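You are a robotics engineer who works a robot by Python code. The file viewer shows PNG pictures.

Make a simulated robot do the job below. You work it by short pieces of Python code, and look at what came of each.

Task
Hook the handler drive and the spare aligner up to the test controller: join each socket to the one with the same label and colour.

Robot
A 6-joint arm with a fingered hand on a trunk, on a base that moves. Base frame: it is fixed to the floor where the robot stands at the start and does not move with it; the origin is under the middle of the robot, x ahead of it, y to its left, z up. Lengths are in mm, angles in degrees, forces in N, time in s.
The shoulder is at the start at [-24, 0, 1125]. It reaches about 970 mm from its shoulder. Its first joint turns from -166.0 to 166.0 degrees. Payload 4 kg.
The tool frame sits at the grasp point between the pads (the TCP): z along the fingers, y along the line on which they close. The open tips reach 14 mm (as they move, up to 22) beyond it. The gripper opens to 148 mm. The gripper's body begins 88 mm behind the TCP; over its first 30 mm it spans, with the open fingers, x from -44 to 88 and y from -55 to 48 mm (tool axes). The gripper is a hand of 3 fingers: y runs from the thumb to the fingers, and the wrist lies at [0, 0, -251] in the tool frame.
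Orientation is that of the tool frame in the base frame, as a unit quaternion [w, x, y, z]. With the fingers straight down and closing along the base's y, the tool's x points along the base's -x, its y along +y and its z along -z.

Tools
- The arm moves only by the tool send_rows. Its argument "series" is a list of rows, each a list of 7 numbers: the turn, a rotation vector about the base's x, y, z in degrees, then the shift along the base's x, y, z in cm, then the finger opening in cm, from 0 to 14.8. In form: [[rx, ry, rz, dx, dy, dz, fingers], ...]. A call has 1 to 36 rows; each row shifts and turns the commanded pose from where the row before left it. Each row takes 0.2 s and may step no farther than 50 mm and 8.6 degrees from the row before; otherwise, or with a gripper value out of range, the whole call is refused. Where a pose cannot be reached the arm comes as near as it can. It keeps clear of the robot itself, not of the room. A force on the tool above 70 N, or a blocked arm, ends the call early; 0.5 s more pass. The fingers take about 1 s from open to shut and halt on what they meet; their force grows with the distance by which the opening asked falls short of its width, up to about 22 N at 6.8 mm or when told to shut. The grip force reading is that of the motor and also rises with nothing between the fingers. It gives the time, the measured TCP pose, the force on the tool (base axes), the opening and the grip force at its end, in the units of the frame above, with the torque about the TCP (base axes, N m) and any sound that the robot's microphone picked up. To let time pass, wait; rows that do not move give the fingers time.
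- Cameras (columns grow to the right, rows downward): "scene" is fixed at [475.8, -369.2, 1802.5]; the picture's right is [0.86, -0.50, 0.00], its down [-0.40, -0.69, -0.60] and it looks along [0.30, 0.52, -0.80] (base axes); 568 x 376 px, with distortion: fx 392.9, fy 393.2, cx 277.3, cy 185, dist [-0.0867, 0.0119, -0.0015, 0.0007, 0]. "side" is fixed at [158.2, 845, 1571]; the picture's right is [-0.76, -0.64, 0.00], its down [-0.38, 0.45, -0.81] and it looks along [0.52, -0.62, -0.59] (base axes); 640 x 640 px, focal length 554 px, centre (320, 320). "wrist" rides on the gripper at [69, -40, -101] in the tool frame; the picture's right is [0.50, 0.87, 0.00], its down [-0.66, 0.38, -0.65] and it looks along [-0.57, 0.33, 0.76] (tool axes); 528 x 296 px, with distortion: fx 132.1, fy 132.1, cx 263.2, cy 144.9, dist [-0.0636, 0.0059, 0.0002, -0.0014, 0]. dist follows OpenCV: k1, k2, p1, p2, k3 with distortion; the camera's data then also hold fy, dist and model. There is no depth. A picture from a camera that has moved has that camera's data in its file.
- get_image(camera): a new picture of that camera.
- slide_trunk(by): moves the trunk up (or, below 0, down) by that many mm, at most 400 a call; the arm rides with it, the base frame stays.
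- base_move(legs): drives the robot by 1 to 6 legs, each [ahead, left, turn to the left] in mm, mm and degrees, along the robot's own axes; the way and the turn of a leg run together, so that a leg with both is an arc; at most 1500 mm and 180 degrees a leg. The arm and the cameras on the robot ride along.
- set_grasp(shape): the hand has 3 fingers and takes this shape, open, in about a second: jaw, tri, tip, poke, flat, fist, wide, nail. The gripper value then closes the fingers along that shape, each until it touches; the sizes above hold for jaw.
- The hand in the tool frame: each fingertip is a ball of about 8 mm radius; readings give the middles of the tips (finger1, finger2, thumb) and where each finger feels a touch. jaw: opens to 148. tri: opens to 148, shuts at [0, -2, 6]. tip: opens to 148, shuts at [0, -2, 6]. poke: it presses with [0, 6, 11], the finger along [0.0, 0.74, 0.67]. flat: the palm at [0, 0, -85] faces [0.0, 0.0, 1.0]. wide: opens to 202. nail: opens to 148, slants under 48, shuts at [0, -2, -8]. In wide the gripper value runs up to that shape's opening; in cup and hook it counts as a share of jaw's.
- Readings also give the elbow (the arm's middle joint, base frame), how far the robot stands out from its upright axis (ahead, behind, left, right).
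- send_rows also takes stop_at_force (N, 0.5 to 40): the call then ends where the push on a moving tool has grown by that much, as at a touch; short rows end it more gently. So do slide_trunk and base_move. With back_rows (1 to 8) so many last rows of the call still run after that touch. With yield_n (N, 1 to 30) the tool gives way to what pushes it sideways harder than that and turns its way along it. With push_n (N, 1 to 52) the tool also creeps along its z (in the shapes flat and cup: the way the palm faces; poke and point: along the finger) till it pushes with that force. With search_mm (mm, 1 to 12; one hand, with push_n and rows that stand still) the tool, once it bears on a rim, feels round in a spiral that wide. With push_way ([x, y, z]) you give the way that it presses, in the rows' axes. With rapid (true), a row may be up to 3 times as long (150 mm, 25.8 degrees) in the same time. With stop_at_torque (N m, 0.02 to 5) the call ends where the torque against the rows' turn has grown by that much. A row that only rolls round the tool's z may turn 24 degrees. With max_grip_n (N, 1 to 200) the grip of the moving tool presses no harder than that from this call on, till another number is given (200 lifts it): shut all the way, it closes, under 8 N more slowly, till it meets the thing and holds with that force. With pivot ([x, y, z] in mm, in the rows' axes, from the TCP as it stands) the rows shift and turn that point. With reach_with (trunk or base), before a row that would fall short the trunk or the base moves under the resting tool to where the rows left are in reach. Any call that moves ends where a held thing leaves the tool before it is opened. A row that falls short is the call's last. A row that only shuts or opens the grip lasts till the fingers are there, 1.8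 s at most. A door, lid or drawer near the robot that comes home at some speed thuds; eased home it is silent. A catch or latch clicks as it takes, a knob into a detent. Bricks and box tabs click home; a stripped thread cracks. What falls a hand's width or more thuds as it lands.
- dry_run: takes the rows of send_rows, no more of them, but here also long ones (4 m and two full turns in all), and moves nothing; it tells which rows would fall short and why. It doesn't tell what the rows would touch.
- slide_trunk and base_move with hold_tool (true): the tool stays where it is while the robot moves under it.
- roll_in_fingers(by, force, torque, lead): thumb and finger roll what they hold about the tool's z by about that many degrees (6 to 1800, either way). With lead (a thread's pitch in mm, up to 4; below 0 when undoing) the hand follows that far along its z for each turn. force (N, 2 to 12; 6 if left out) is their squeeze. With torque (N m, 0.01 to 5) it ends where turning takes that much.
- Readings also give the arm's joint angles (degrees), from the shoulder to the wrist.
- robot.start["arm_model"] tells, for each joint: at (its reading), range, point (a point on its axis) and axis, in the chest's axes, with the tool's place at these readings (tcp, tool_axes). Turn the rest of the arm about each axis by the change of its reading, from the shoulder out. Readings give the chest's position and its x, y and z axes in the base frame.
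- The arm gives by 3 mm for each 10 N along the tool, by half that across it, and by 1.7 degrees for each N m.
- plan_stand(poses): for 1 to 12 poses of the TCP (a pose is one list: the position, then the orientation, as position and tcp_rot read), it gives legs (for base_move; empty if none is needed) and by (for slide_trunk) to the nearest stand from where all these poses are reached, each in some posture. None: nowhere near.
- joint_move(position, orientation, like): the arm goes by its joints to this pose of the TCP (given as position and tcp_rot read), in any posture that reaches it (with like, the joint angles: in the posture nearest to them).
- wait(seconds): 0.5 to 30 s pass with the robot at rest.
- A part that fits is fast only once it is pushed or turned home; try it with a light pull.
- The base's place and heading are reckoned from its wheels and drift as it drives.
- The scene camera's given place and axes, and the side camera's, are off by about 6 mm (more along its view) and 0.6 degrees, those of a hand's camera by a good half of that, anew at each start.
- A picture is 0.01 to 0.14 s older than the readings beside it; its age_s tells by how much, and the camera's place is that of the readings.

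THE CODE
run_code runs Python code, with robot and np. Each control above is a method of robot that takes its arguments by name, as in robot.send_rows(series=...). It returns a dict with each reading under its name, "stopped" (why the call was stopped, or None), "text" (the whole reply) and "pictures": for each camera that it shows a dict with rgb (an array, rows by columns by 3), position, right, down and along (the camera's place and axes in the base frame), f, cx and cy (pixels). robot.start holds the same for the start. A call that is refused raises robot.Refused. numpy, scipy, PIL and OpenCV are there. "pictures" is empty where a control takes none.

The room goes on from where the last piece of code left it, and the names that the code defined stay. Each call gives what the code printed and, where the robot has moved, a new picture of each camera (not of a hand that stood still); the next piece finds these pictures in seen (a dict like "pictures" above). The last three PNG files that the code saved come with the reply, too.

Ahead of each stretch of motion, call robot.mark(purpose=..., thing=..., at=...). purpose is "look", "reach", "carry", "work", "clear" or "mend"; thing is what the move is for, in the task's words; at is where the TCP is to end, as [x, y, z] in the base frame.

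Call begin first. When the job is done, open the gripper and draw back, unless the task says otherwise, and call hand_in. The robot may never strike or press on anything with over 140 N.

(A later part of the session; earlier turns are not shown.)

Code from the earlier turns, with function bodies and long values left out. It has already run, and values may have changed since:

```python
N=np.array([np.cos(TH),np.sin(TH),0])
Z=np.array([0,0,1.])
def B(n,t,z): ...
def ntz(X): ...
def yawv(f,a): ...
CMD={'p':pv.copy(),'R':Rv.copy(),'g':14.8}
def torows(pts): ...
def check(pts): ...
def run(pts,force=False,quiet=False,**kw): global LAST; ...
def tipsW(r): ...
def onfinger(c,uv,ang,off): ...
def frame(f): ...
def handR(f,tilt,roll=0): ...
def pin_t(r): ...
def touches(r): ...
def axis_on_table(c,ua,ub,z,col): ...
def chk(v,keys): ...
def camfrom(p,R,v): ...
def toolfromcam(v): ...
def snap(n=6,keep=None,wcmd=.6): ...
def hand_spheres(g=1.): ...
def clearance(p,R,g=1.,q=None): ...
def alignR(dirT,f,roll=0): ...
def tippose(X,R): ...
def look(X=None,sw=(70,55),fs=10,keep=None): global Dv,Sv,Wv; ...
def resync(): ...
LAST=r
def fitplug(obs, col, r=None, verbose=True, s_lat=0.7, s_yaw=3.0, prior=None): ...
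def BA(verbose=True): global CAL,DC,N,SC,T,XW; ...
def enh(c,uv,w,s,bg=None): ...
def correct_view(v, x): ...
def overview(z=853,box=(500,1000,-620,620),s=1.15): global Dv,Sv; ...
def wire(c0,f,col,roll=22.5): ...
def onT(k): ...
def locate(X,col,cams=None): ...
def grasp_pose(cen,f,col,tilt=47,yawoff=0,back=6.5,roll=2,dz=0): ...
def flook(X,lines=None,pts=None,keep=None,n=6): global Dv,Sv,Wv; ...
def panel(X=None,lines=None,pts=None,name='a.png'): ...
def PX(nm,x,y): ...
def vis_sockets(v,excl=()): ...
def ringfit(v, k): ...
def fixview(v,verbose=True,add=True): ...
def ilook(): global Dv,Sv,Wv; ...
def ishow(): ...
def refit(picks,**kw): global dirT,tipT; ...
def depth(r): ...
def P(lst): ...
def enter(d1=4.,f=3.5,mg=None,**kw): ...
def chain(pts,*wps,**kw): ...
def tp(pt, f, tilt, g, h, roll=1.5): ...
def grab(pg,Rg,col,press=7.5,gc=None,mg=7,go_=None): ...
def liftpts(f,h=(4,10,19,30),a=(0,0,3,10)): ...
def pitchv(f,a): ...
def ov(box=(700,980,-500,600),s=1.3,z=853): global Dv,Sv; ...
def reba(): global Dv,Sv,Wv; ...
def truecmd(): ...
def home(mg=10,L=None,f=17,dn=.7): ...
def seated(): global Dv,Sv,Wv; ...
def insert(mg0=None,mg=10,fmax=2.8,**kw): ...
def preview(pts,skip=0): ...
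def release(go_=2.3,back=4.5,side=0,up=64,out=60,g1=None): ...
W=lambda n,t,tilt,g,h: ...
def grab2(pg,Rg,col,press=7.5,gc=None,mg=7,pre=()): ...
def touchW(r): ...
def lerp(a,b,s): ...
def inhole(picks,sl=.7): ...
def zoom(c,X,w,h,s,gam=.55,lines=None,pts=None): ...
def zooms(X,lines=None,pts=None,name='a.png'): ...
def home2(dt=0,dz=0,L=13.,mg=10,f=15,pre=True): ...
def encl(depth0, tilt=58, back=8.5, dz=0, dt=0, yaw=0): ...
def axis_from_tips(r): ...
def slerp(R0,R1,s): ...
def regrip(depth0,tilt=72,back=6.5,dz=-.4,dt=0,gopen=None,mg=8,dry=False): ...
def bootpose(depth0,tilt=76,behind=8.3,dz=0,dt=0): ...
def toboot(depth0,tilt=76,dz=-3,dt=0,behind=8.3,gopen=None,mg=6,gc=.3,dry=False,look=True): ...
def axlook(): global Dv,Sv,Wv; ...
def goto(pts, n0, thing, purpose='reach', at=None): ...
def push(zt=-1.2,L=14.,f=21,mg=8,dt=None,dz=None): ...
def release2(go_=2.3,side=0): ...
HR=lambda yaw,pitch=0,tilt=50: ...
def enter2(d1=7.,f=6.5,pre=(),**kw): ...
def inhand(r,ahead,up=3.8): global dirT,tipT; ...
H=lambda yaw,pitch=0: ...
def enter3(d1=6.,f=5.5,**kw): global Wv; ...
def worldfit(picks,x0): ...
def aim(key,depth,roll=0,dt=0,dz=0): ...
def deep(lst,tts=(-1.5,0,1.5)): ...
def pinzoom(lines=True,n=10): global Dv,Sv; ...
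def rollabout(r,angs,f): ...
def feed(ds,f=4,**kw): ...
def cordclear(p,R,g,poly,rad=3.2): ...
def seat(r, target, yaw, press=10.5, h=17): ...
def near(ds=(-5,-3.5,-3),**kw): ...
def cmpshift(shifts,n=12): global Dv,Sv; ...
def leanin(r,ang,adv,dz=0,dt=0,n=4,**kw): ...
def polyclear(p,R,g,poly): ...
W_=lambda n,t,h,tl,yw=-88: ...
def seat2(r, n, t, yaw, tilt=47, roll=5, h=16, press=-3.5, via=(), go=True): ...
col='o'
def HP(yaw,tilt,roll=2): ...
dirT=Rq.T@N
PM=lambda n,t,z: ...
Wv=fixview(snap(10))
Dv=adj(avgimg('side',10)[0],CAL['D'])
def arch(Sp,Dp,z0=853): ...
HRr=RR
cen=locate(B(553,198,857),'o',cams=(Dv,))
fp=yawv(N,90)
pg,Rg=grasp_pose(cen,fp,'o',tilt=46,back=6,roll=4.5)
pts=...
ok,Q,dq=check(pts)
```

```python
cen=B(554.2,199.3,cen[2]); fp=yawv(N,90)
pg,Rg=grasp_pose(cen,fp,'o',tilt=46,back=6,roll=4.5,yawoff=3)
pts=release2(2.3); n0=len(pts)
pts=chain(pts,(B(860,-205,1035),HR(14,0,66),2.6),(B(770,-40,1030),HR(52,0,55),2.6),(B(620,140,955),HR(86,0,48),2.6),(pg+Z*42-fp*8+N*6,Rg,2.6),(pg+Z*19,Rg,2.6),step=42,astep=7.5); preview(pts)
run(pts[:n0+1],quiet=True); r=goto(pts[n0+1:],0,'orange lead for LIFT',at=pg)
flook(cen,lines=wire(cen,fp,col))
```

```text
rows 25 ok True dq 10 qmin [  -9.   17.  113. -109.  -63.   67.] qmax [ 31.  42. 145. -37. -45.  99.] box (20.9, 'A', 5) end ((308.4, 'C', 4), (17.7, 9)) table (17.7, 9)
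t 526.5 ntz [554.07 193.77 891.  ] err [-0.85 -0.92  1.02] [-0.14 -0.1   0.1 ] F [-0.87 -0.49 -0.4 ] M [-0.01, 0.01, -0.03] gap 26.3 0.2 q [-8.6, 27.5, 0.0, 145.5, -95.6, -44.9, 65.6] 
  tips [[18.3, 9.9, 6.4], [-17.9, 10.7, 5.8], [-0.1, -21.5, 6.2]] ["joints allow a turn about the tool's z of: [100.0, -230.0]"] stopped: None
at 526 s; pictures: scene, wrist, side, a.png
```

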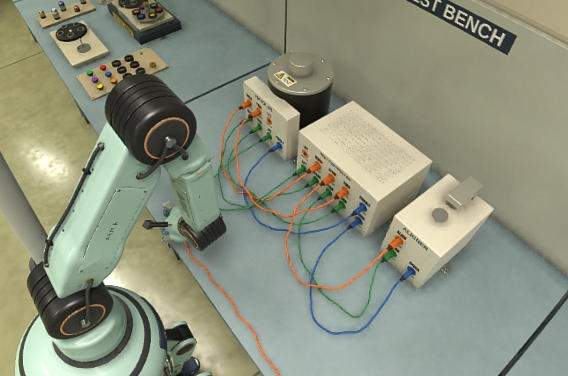

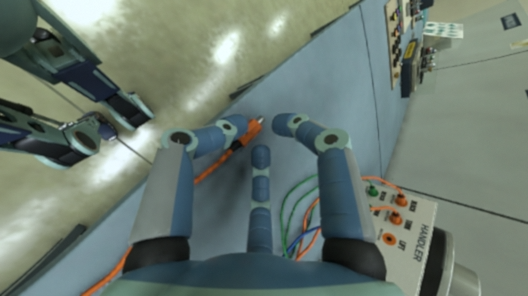

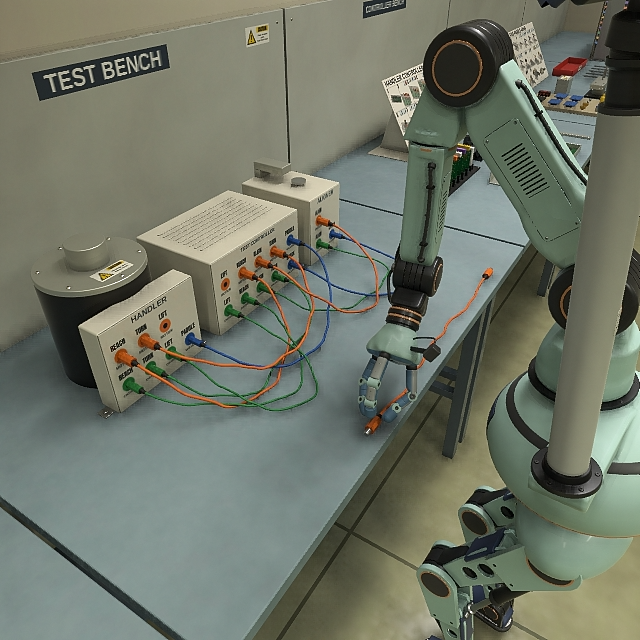

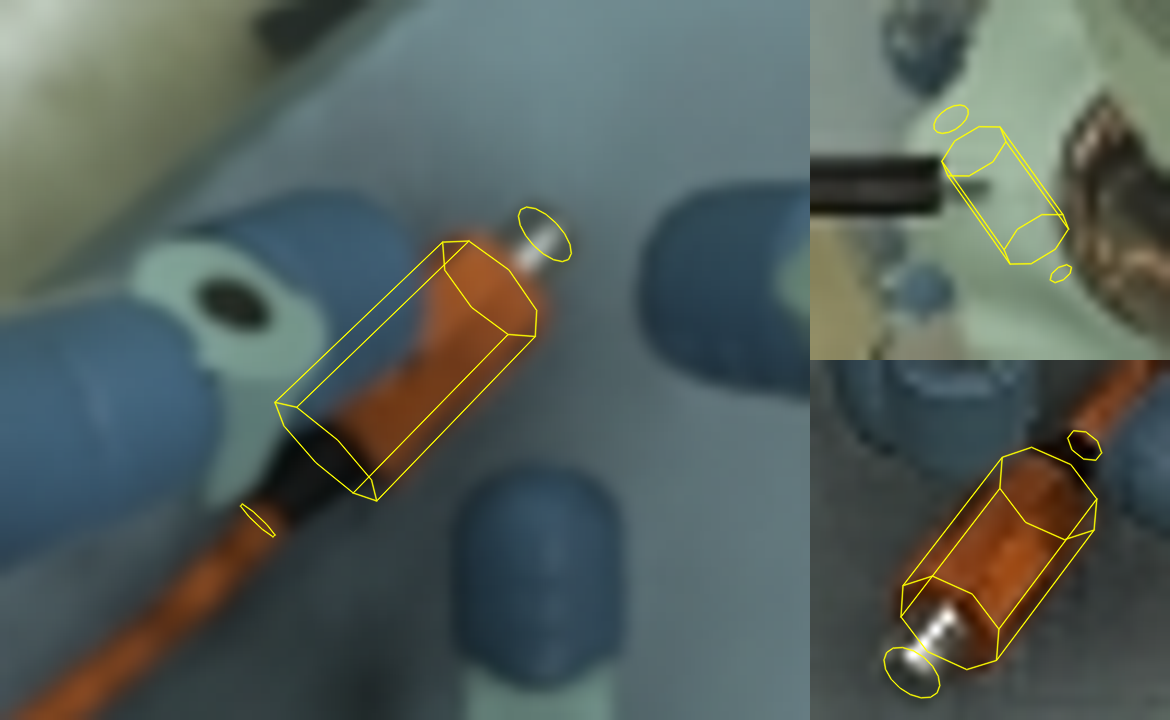

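```python
cen=cen+fp*1.5+N*.3
pg,Rg=grasp_pose(cen,fp,'o',tilt=46,back=6,roll=4.5,yawoff=3)
r=grab(pg,Rg,col,press=9); X_=ntz(tipsW(r)); print('top-pinch',X_[0,2]-X_[1:,2].mean()); flook(cen,lines=wire(cen,fp,col))
ov((680,1060,-100,500),s=1.6)
```

```text
t 528.4 ntz [553.17 194.59 865.8 ] err [-2.05 -1.59  3.82] [ 0.4   0.26 -0.09] F [-3.11 -1.4  19.  ] M [0.11, 0.21, 0.0] gap 19.9 7.1 q [-8.4, 32.8, 0.0, 144.3, -91.9, -45.2, 60.1] 
  tips [[11.7, 7.8, 4.5], [-12.1, 10.7, 5.5], [-0.1, -15.1, 3.9]] ['touch: [[9.1, 10.4, 13.0], [-10.1, 5.8, 5.5], [-3.7, -15.0, 11.2]]', "joints allow a turn about the tool's z of: [110.0, -230.0]"] stopped: None
tips [553.98 207.58 872.77 567.78 195.8  857.07 539.66 191.46 858.67] pinch dist 28.5
top-pinch 14.902182867957663
at 528 s; pictures: scene, wrist, side, a.png, c.png
```

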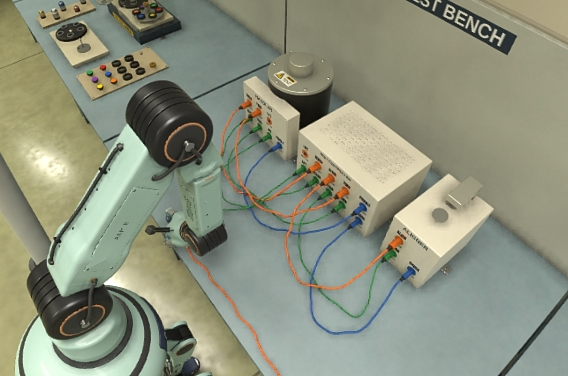

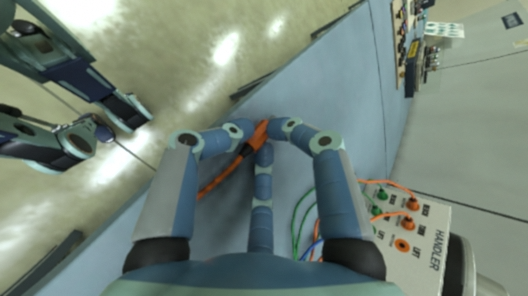

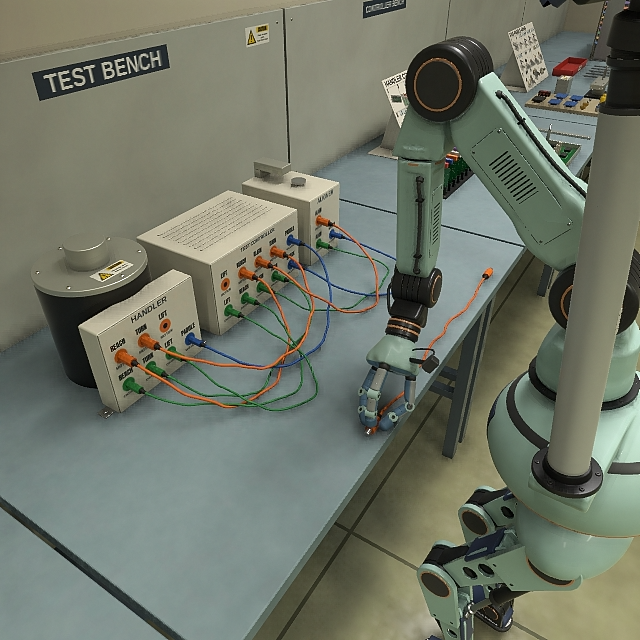

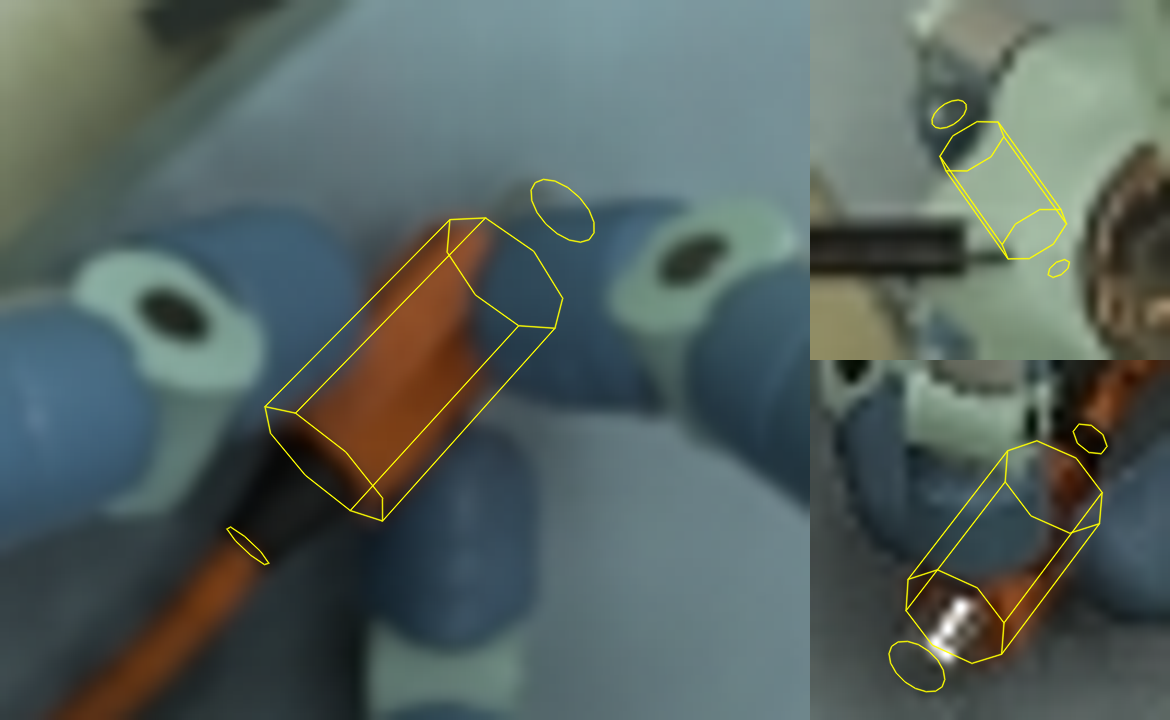

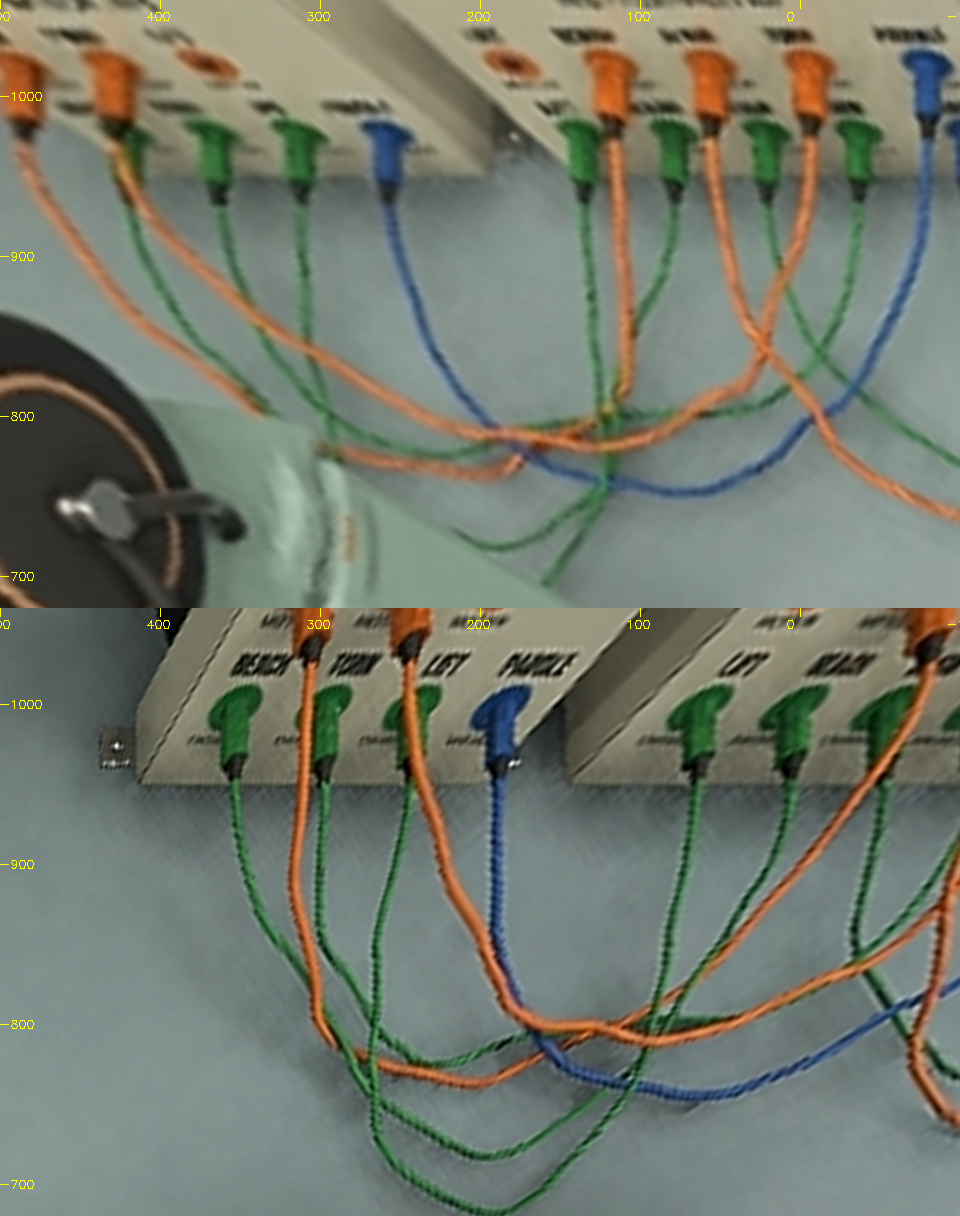

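```python
px=lambda x,y:(1060-y/1.6,500-x/1.6); pxd=lambda x,y:px(x,y-608)
AT=arch([px(*a) for a in [(116,145),(140,205),(200,270),(270,325),(350,375),(440,420)]],[pxd(*a) for a in [(408,655),(415,750),(450,885),(485,950),(510,1005),(540,1027),(600,1027)]]); print(AT)
key='H_LIFT_o'; fp=yawv(N,94); inhand(r,32.5,up=2.6); g=CMD['g']
Rt=alignR(dirT,N); pt=tippose(XW[key]-N*14,Rt)
pts=liftpts(fp,h=(6,14,25),a=(0,0,0)); pts=[(p_+N*d_,R_,g_) for (p_,R_,g_),d_ in zip(pts,(0,0,3))]
pts=chain(pts,(B(590,208,935),HRr(88,47),g),(B(690,236,990),HRr(60,51),g),(B(800,264,1005),HRr(24,52),g),(pt-N*18+Z*9,Rt,g),(pt,Rt,g),step=27,astep=6.5)
preview(pts); ok,Q,dq=check(pts); print(Q.round(0)); print([polyclear(*p_,AT)[0] for p_ in pts])
for tl in (70,76):
    pe,Re=bootpose(5,tl,9,-2,.3); print(tl,polyclear(pe,Re,2.4,AT),polyclear(pe,Re,.5,AT),polyclear(pe+N*12+Z*4,Re,.5,AT))
```

```text
[[908.  330.  960.    3.5]
 [878.  323.  954.    3.5]
 [849.  301.  940.    3.5]
 [826.  276.  922.    3.5]
 [804.  242.  905.    3.5]
 [786.  204.  884.    3.5]]
rows 24 ok True dq 17 qmin [-41.  13. 102. -96. -46.  -1.] qmax [ -9.  33. 144.  83. -24.  84.] box (19.6, 'H', 6) end ((19.6, 'H', 6), (103.9, 9)) table (-1.5, 9)
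[[ -9.  32. 144. -92. -45.  61.]
 [ -9.  31. 144. -93. -45.  63.]
 [ -9.  28. 144. -95. -45.  66.]
 [ -9.  27. 144. -96. -45.  67.]
 [-10.  24. 144. -96. -46.  71.]
 [-10.  21. 144. -96. -46.  75.]
 [-11.  19. 143. -93. -46.  78.]
 [-12.  17. 143. -88. -45.  80.]
 [-13.  16. 143. -82. -44.  82.]
 [-15.  15. 142. -76. -42.  83.]
 [-17.  14. 142. -69. -40.  84.]
 [-20.  13. 141. -61. -38.  83.]
 [-22.  13. 140. -51. -35.  81.]
 [-25.  14. 139. -41. -33.  77.]
 [-28.  14. 138. -29. -31.  73.]
 [-31.  15. 136. -17. -29.  67.]
 [-33.  16. 133.  -3. -27.  60.]
 [-36.  18. 130.  12. -26.  51.]
 [-37.  20. 125.  28. -24.  41.]
 [-39.  23. 120.  45. -24.  29.]
 [-40.  26. 114.  62. -25.  16.]
 [-41.  29. 108.  76. -27.   5.]
 [-41.  32. 103.  83. -28.  -0.]
 [-40.  33. 102.  83. -27.  -1.]]
[177.1, 176.9, 174.2, 170.8, 162.8, 156.0, 148.0, 139.4, 129.7, 121.4, 115.2, 107.4, 96.8, 87.7, 80.0, 73.5, 68.3, 60.3, 46.9, 35.3, 27.9, 18.2, 10.9, 9.3]
70 (-3.5, 15) (-5.2, 15) (-9.3, 15)
76 (-4.4, 15) (-7.3, 15) (-13.7, 15)
at 528 s; pictures: none, as the robot has not moved
```

```python
r=goto(pts,0,'orange plug to handler LIFT','carry'); X_=ntz(tipsW(r)); print('top-pinch',X_[0,2]-X_[1:,2].mean()); ilook()
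```

```text
t 533.6 ntz [905.74 279.9  972.  ] err [-1.14  0.07 -0.5 ] [ 0.02 -0.   -0.19] F [-0.22 -0.17  0.1 ] M [-0.02, 0.0, 0.01] gap 18.8 4.6 q [-40.5, 33.3, 0.0, 102.2, 83.4, -27.9, -0.9] 
  tips [[10.4, 4.4, 4.4], [-12.1, 10.7, 5.5], [-0.1, -15.0, 5.3]] ['touch: [[5.7, 6.1, 10.7], [-8.9, 5.5, 5.1], [-2.7, -9.5, 4.8]]', "joints allow a turn about the tool's z of: [170.0, -170.0]"] stopped: None
top-pinch 13.346768047519618
H_LIFT_o [1.1  1.49] 13.6 36; 
 true-cmd [-1.01 -0.38 -0.33] rot [-0.03 -0.02 -0.  ] rms 0.25
tip-socket [-15.    -0.46  -0.29] dir [ 1. -0.  0.]
at 534 s; pictures: scene, wrist, side, a.png, b.png
```

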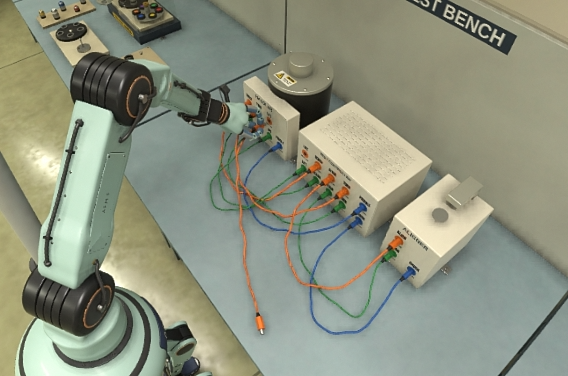

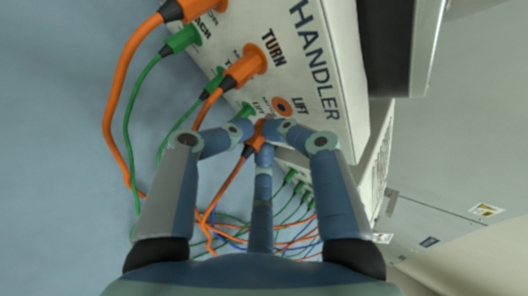

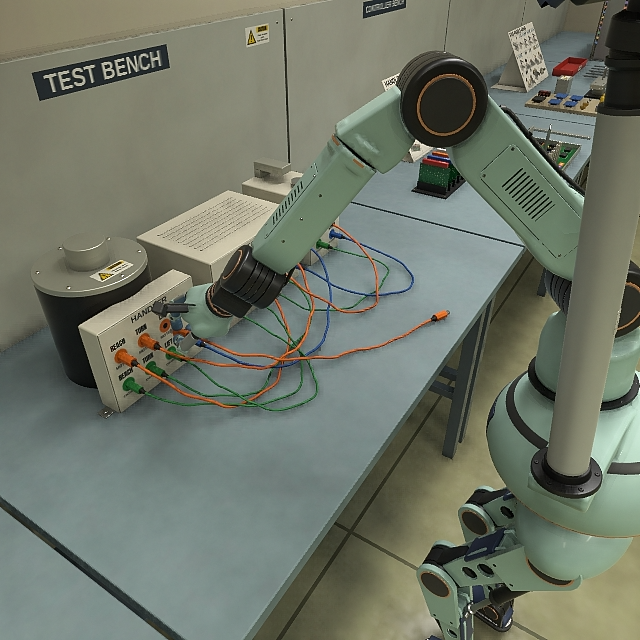

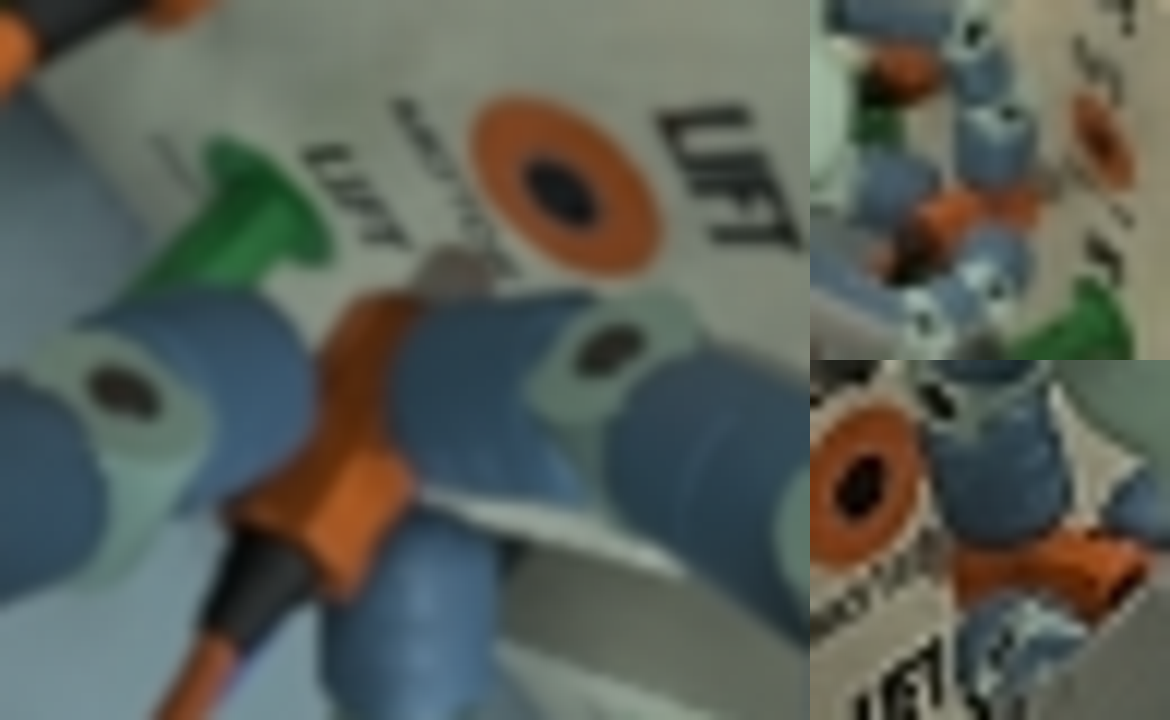

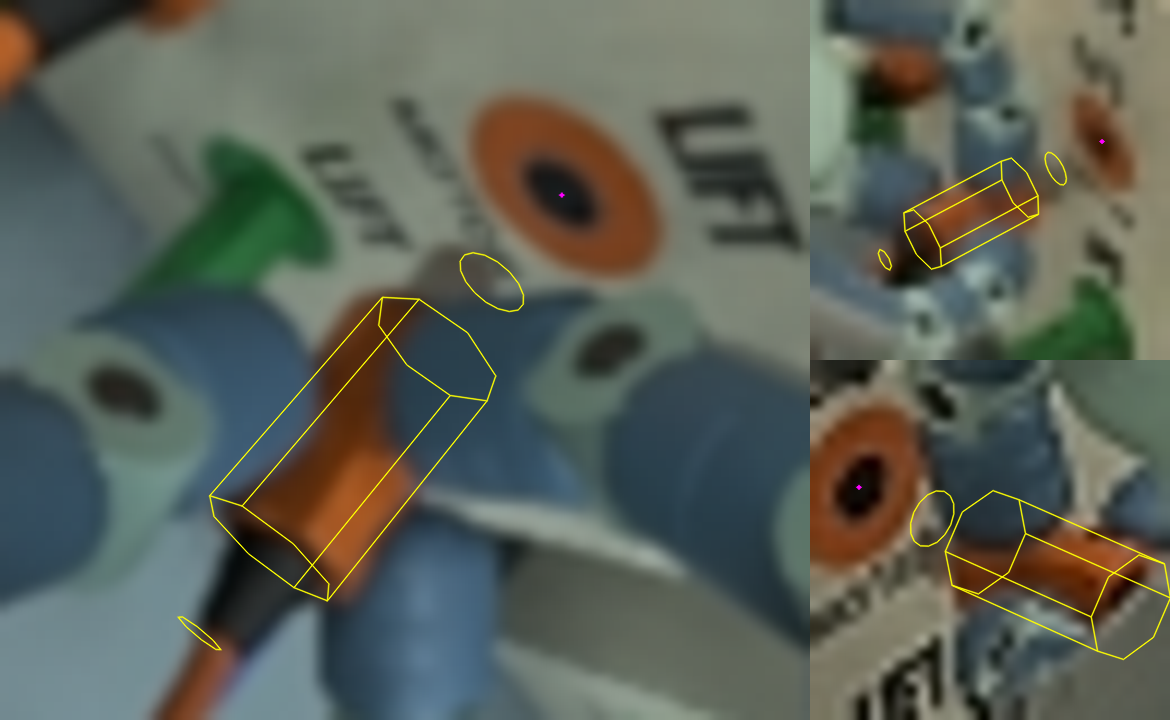

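```python
refit(P([('W',52.7,222,642,.3),('W',41.2,280,555,.4),('W',0,463,273,.3),('S',52.7,893,272,.4),('S',0,1052,181,.5),('D',0,928,547,.7),('D',41.2,1128,596,.8)])); ishow()
```

```text
tip [ 9.97  5.37 33.26] tilt 51.6 yaw -4.9 pinch behind tip 32.8 lat -1.3 up 3.4 res [-0.4  0.4 -0.1 -0.5 -0.1 -0.4 -0.1 -2.1  0.3 -0.5  0.2 -0.3  0.8  0.7 -1.9  0.8 -0.5] 
 world tip [937.69 279.15 957.3 ] dir [ 0.99  0.07 -0.09]
tip-socket [-14.62   0.65  -4.75]
tip-socket [-14.62   0.65  -4.75] dir [ 0.99  0.07 -0.09]
at 534 s; pictures: a.png, b.png
```

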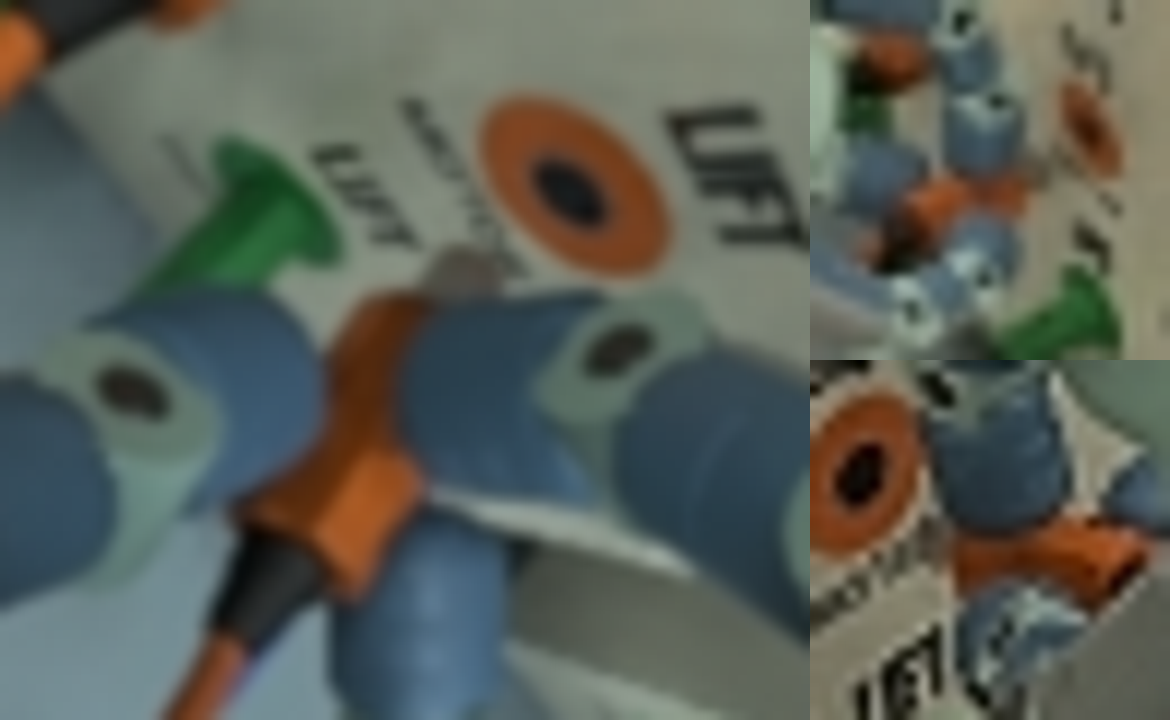

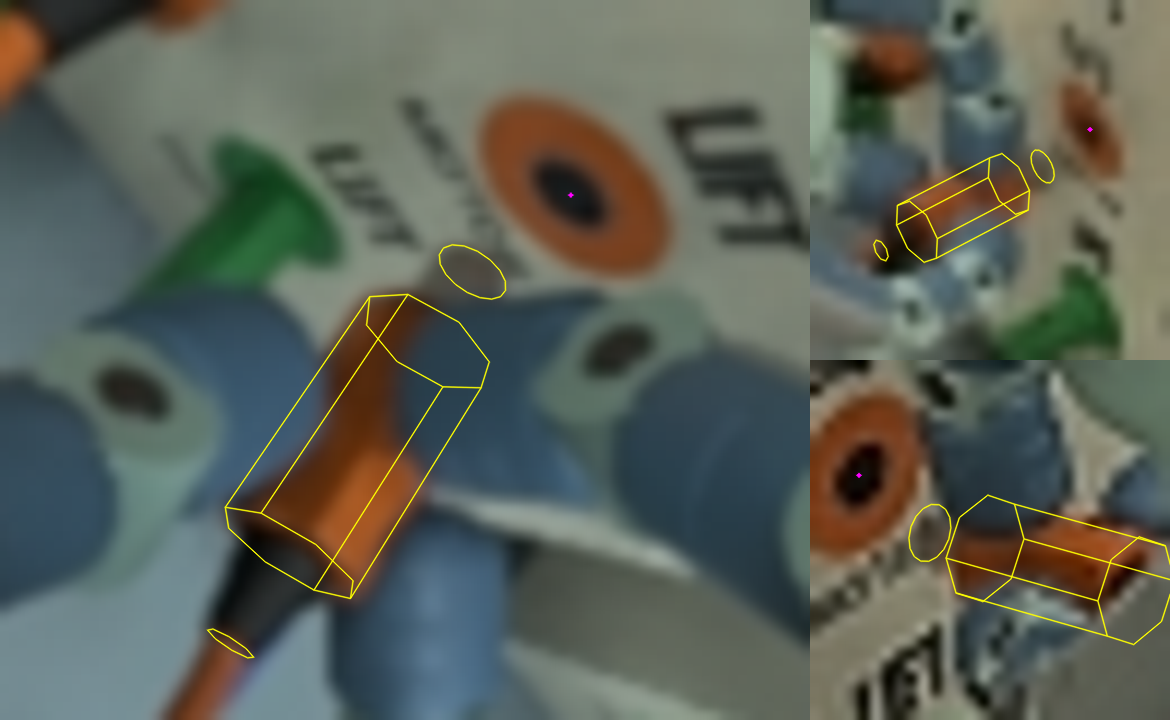

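```python
fw=Wv['R']@dirT; fw=pitchv(yawv(fw,1.8),.8); print(ntz(fw)); dirT=Wv['R'].T@fw
r=near((-9,-4.5),dz=0)
```

```text
[ 0.99  0.1  -0.08]
t 534.7 ntz [916.86 283.87 974.9 ] err [1.79 1.85 0.61] [-0.1  -0.06 -0.31] F [ 0.46  0.44 -0.5 ] M [-0.02, -0.01, 0.03] gap 18.8 4.8 q [-42.5, 35.9, 0.0, 100.0, 81.1, -35.4, 6.2] 
  tips [[10.4, 4.4, 4.4], [-12.1, 10.7, 5.5], [-0.1, -15.0, 5.3]] ['touch: [[4.9, 5.1, 11.5], [-10.5, 4.7, 5.2], [-3.1, -10.1, 5.4]]', "joints allow a turn about the tool's z of: [160.0, -180.0]"] stopped: None
H_LIFT_o [-0.05  0.62] 13.8 26; 
 true-cmd [ 0.44  0.07 -0.2 ] rot [ 0.   -0.01 -0.  ] rms 0.15
tip-socket [-4.06  0.04 -0.2 ] dir [ 1. -0.  0.]
at 535 s; pictures: scene, wrist, side, b.png, a.png
```

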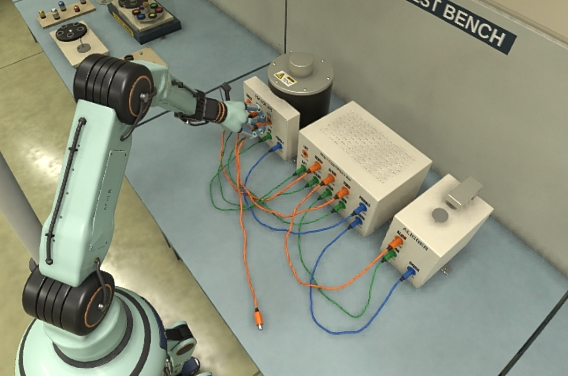

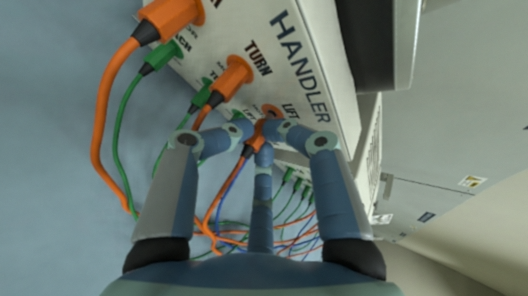

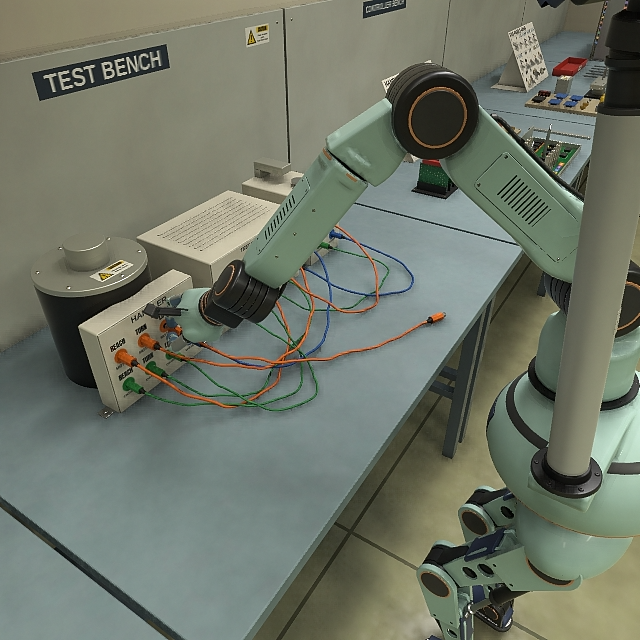

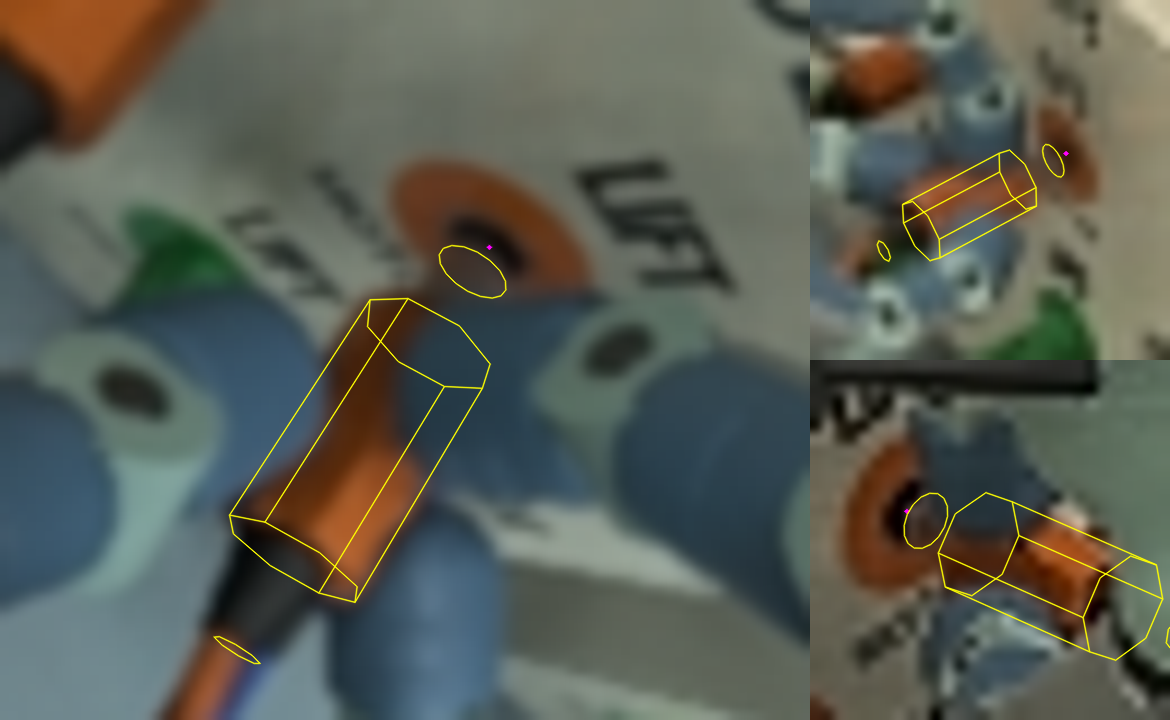

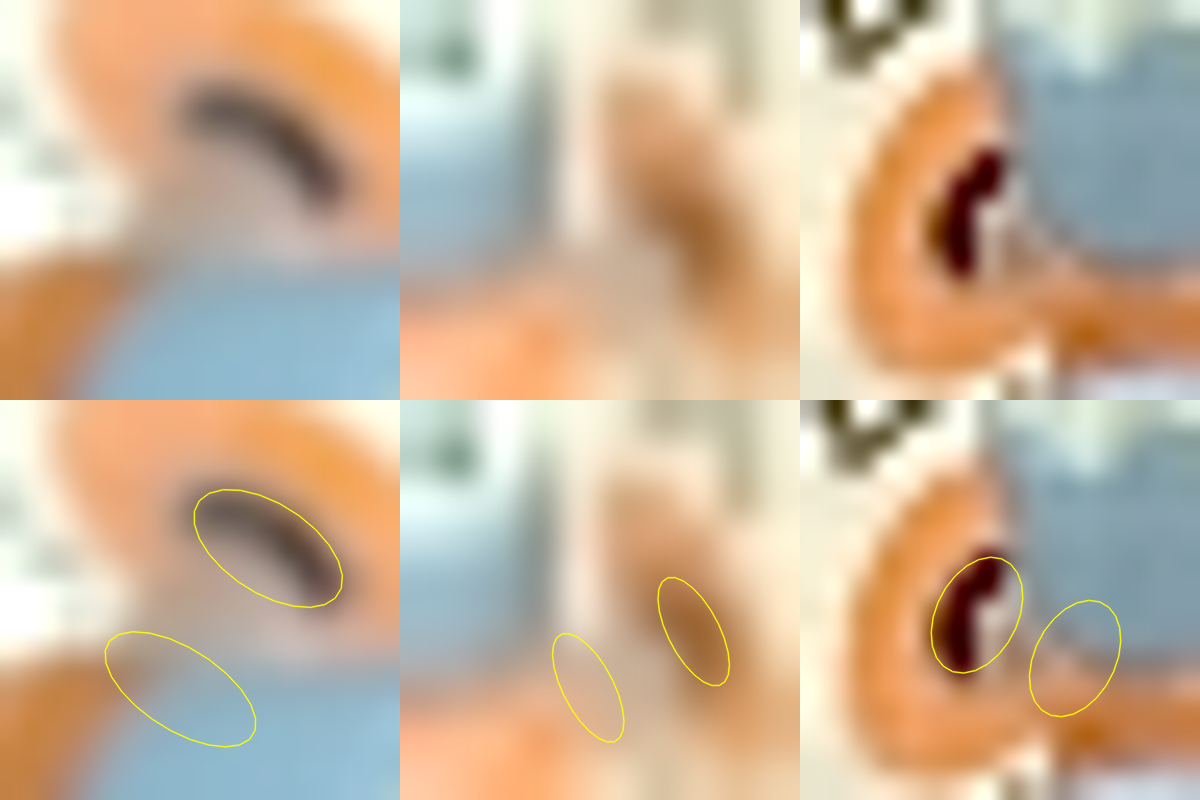

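```python
r=feed((-2.6,-.9,.8,2.4,4,5.4,6.8,7.8,7.8),f=6,dz=-.2)
print(ntz(Wv['p']+np.array(LAST['fingertips'])@Wv['R'].T-XW[key]))
```

```text
t 536.7 ntz [927.07 283.32 975.6 ] err [-0.3   1.3   1.51] [ 0.   -0.03 -0.27] F [-4.18 -0.35  0.1 ] M [0.03, 0.01, -0.04] gap 18.8 6.9 q [-41.8, 36.9, 0.0, 97.9, 82.3, -34.7, 4.2] 
  tips [[7.9, 4.4, 3.0], [-12.7, 10.1, 5.0], [-0.1, -15.0, 5.3]] ['touch: [[5.4, 6.0, 10.1], [-10.4, 4.7, 4.6], [-2.7, -10.4, 5.0]]', "joints allow a turn about the tool's z of: [170.0, -170.0]"] stopped: None

 true-cmd [0.2  0.26 0.13] rot [0. 0. 0.] rms None
hand says [ 8.01  0.23 -0.03]
[[-16.75   2.97  17.29]
 [-26.4  -11.23   4.4 ]
 [-23.89  16.7    2.93]]
at 537 s; pictures: scene, wrist, side, a.png
```

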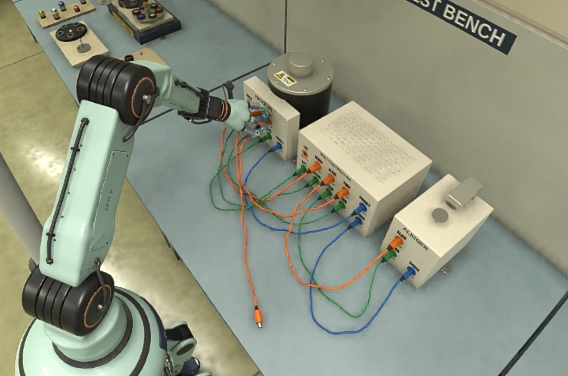

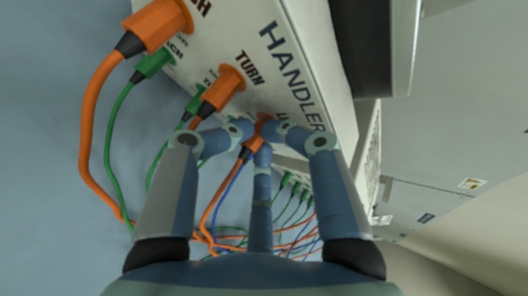

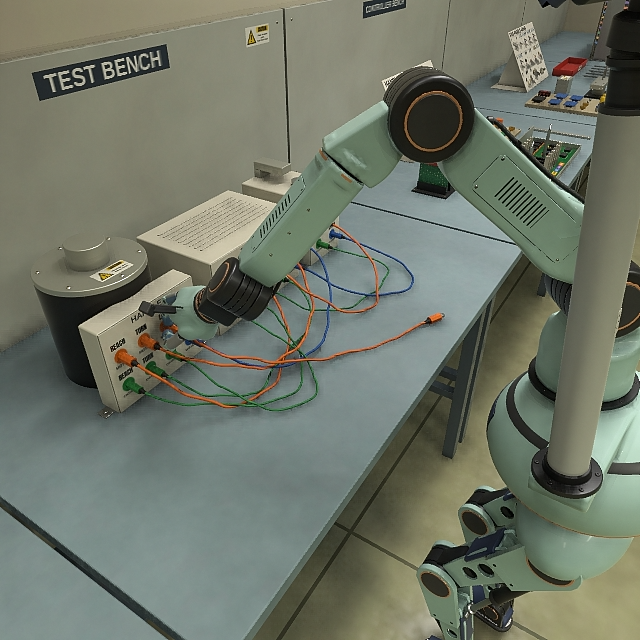

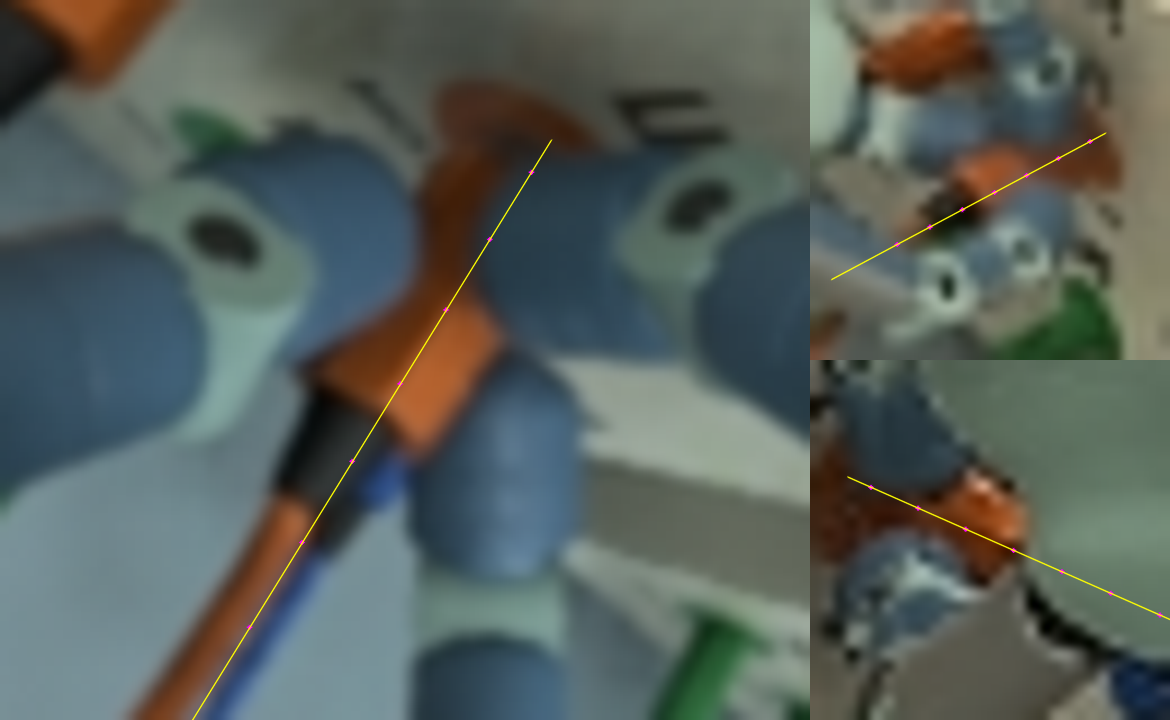

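```python
deep([('W',52.7,294,503,.3),('W',41.2,358,415,.5),('S',52.7,928,220,.4)],tts=(0,1.5,3,4))
r=toboot(5.2,tilt=75,dz=-1.6,dt=.5,behind=9,mg=5.5,gc=.5)
```

```text
rear t 0 depth 6.0 rear z -4.2 [ 0.8  0.5 -0.2  0.4  2.8  2.7]
rear t 1.5 depth 5.8 rear z -2.3 [ 0.3  0.3 -0.3  0.1  1.7  0.9]
rear t 3 depth 5.4 rear z -0.3 [-0.1  0.1 -0.4 -0.1  0.6 -0.9]
rear t 4 depth 5.1 rear z 1.0 [-0.4 -0.  -0.4 -0.3 -0.1 -2.1]
shift [-23.52  -3.28 -11.53]
True 15.502280819360664 [-43.  44. 112.  41. -63.  43.] ((27.2, 'H', 5), (88.1, 11))
t 540.0 ntz [904.56 278.64 962.5 ] err [ 0.52 -0.36 -0.2 ] [-0.02  0.18  0.05] F [ 0.19 -0.13  0.6 ] M [-0.03, -0.02, 0.0] gap 12.9 3.6 q [-42.8, 43.4, 0.0, 112.0, 40.5, -62.9, 43.2] 
  tips [[12.5, 7.2, 5.2], [-10.1, 5.5, 4.9], [0.1, -11.4, 5.4]] ['mean force: [-0.01, -0.04, 0.78]', 'touch: [[7.3, 3.8, 8.1], [-4.8, 1.5, 4.7], [-0.9, -4.7, 6.4]]', "joints allow a turn about the tool's z of: [130.0, -210.0]"] stopped: None
[[914.5, 279.0, 968.3], [908.2, 274.9, 958.0], [909.9, 282.3, 957.8]]

 true-cmd [-0.79 -1.37 -1.  ] rot [-0.05 -0.04 -0.01] rms 0.51
tips [[-40.3, -0.8, 12.2], [-45.9, -10.7, -7.4], [-45.3, 9.1, -7.2]] circumcentre t,z [-0.9 -0. ] radius 12.3
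at 540 s; pictures: scene, wrist, side, a.png
```

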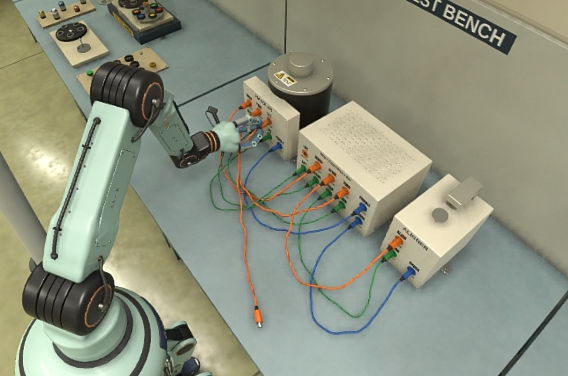

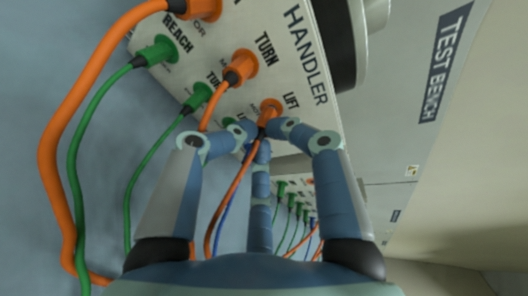

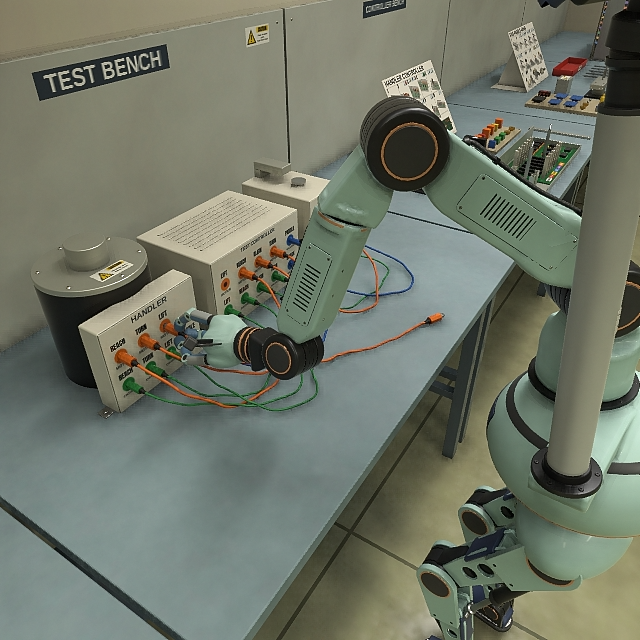

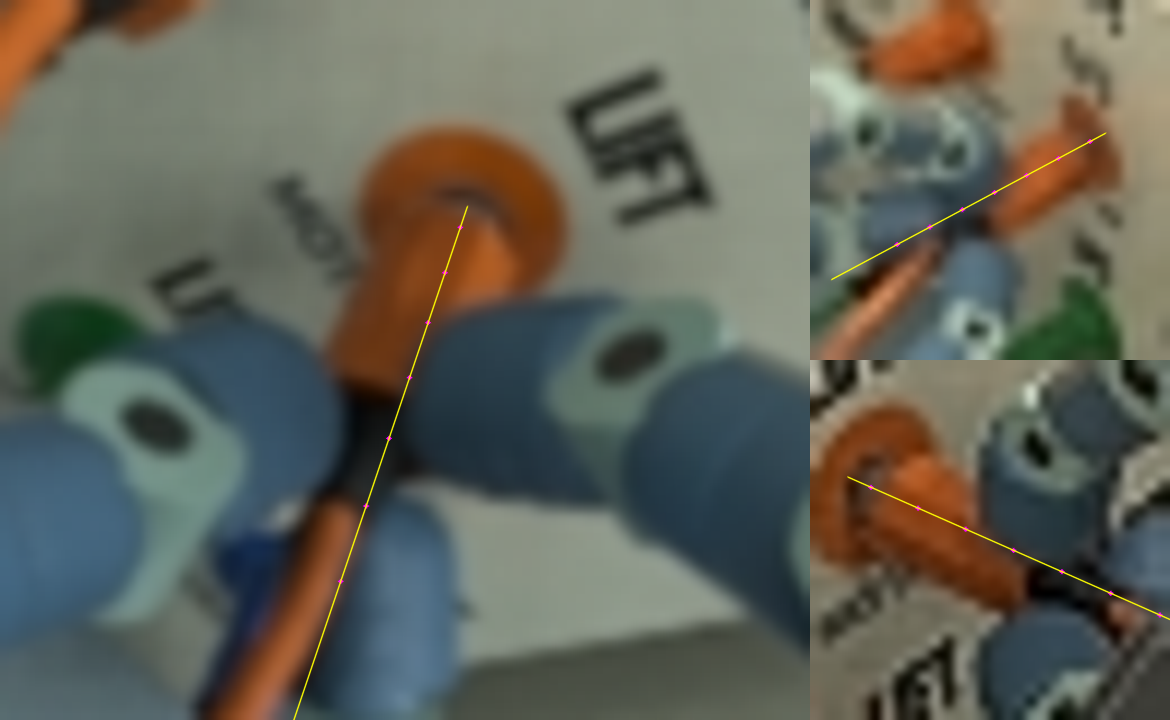

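```python
r=push(dt=.8,dz=5.2,L=17,f=25)
```

```text
correct 0.8 5.2
t 542.3 ntz [913.5  279.07 968.4 ] err [-7.55 -0.73  0.5 ] [-0.15  0.39 -0.08] F [-20.79  -3.1   -0.5 ] M [-0.03, 0.06, -0.11] gap 12.2 5.0 q [-42.3, 43.2, 0.0, 110.3, 40.9, -61.0, 41.8] 
  tips [[8.7, 5.8, 3.3], [-9.5, 4.9, 4.0], [0.1, -11.4, 5.4]] ['touch: [[6.0, 3.3, 8.1], [-7.3, 3.7, 10.0], [-0.6, -7.1, 6.8]]', "joints allow a turn about the tool's z of: [130.0, -210.0]", 'heard: snap'] stopped: None
depth [-3.75  0.86  8.43] tips [[-32.9, -0.1, 15.5], [-36.5, -8.4, -0.3], [-35.1, 10.5, -0.5]]

 true-cmd [-3.37 -0.67  0.3 ] rot [0. 0. 0.] rms None
tips [[-28.7, -0.0, 15.3], [-32.3, -8.4, -0.5], [-30.9, 10.6, -0.7]] circumcentre t,z [1.2 4.6] radius 10.8
SNAP 19
at 542 s; pictures: scene, wrist, side, a.png
```

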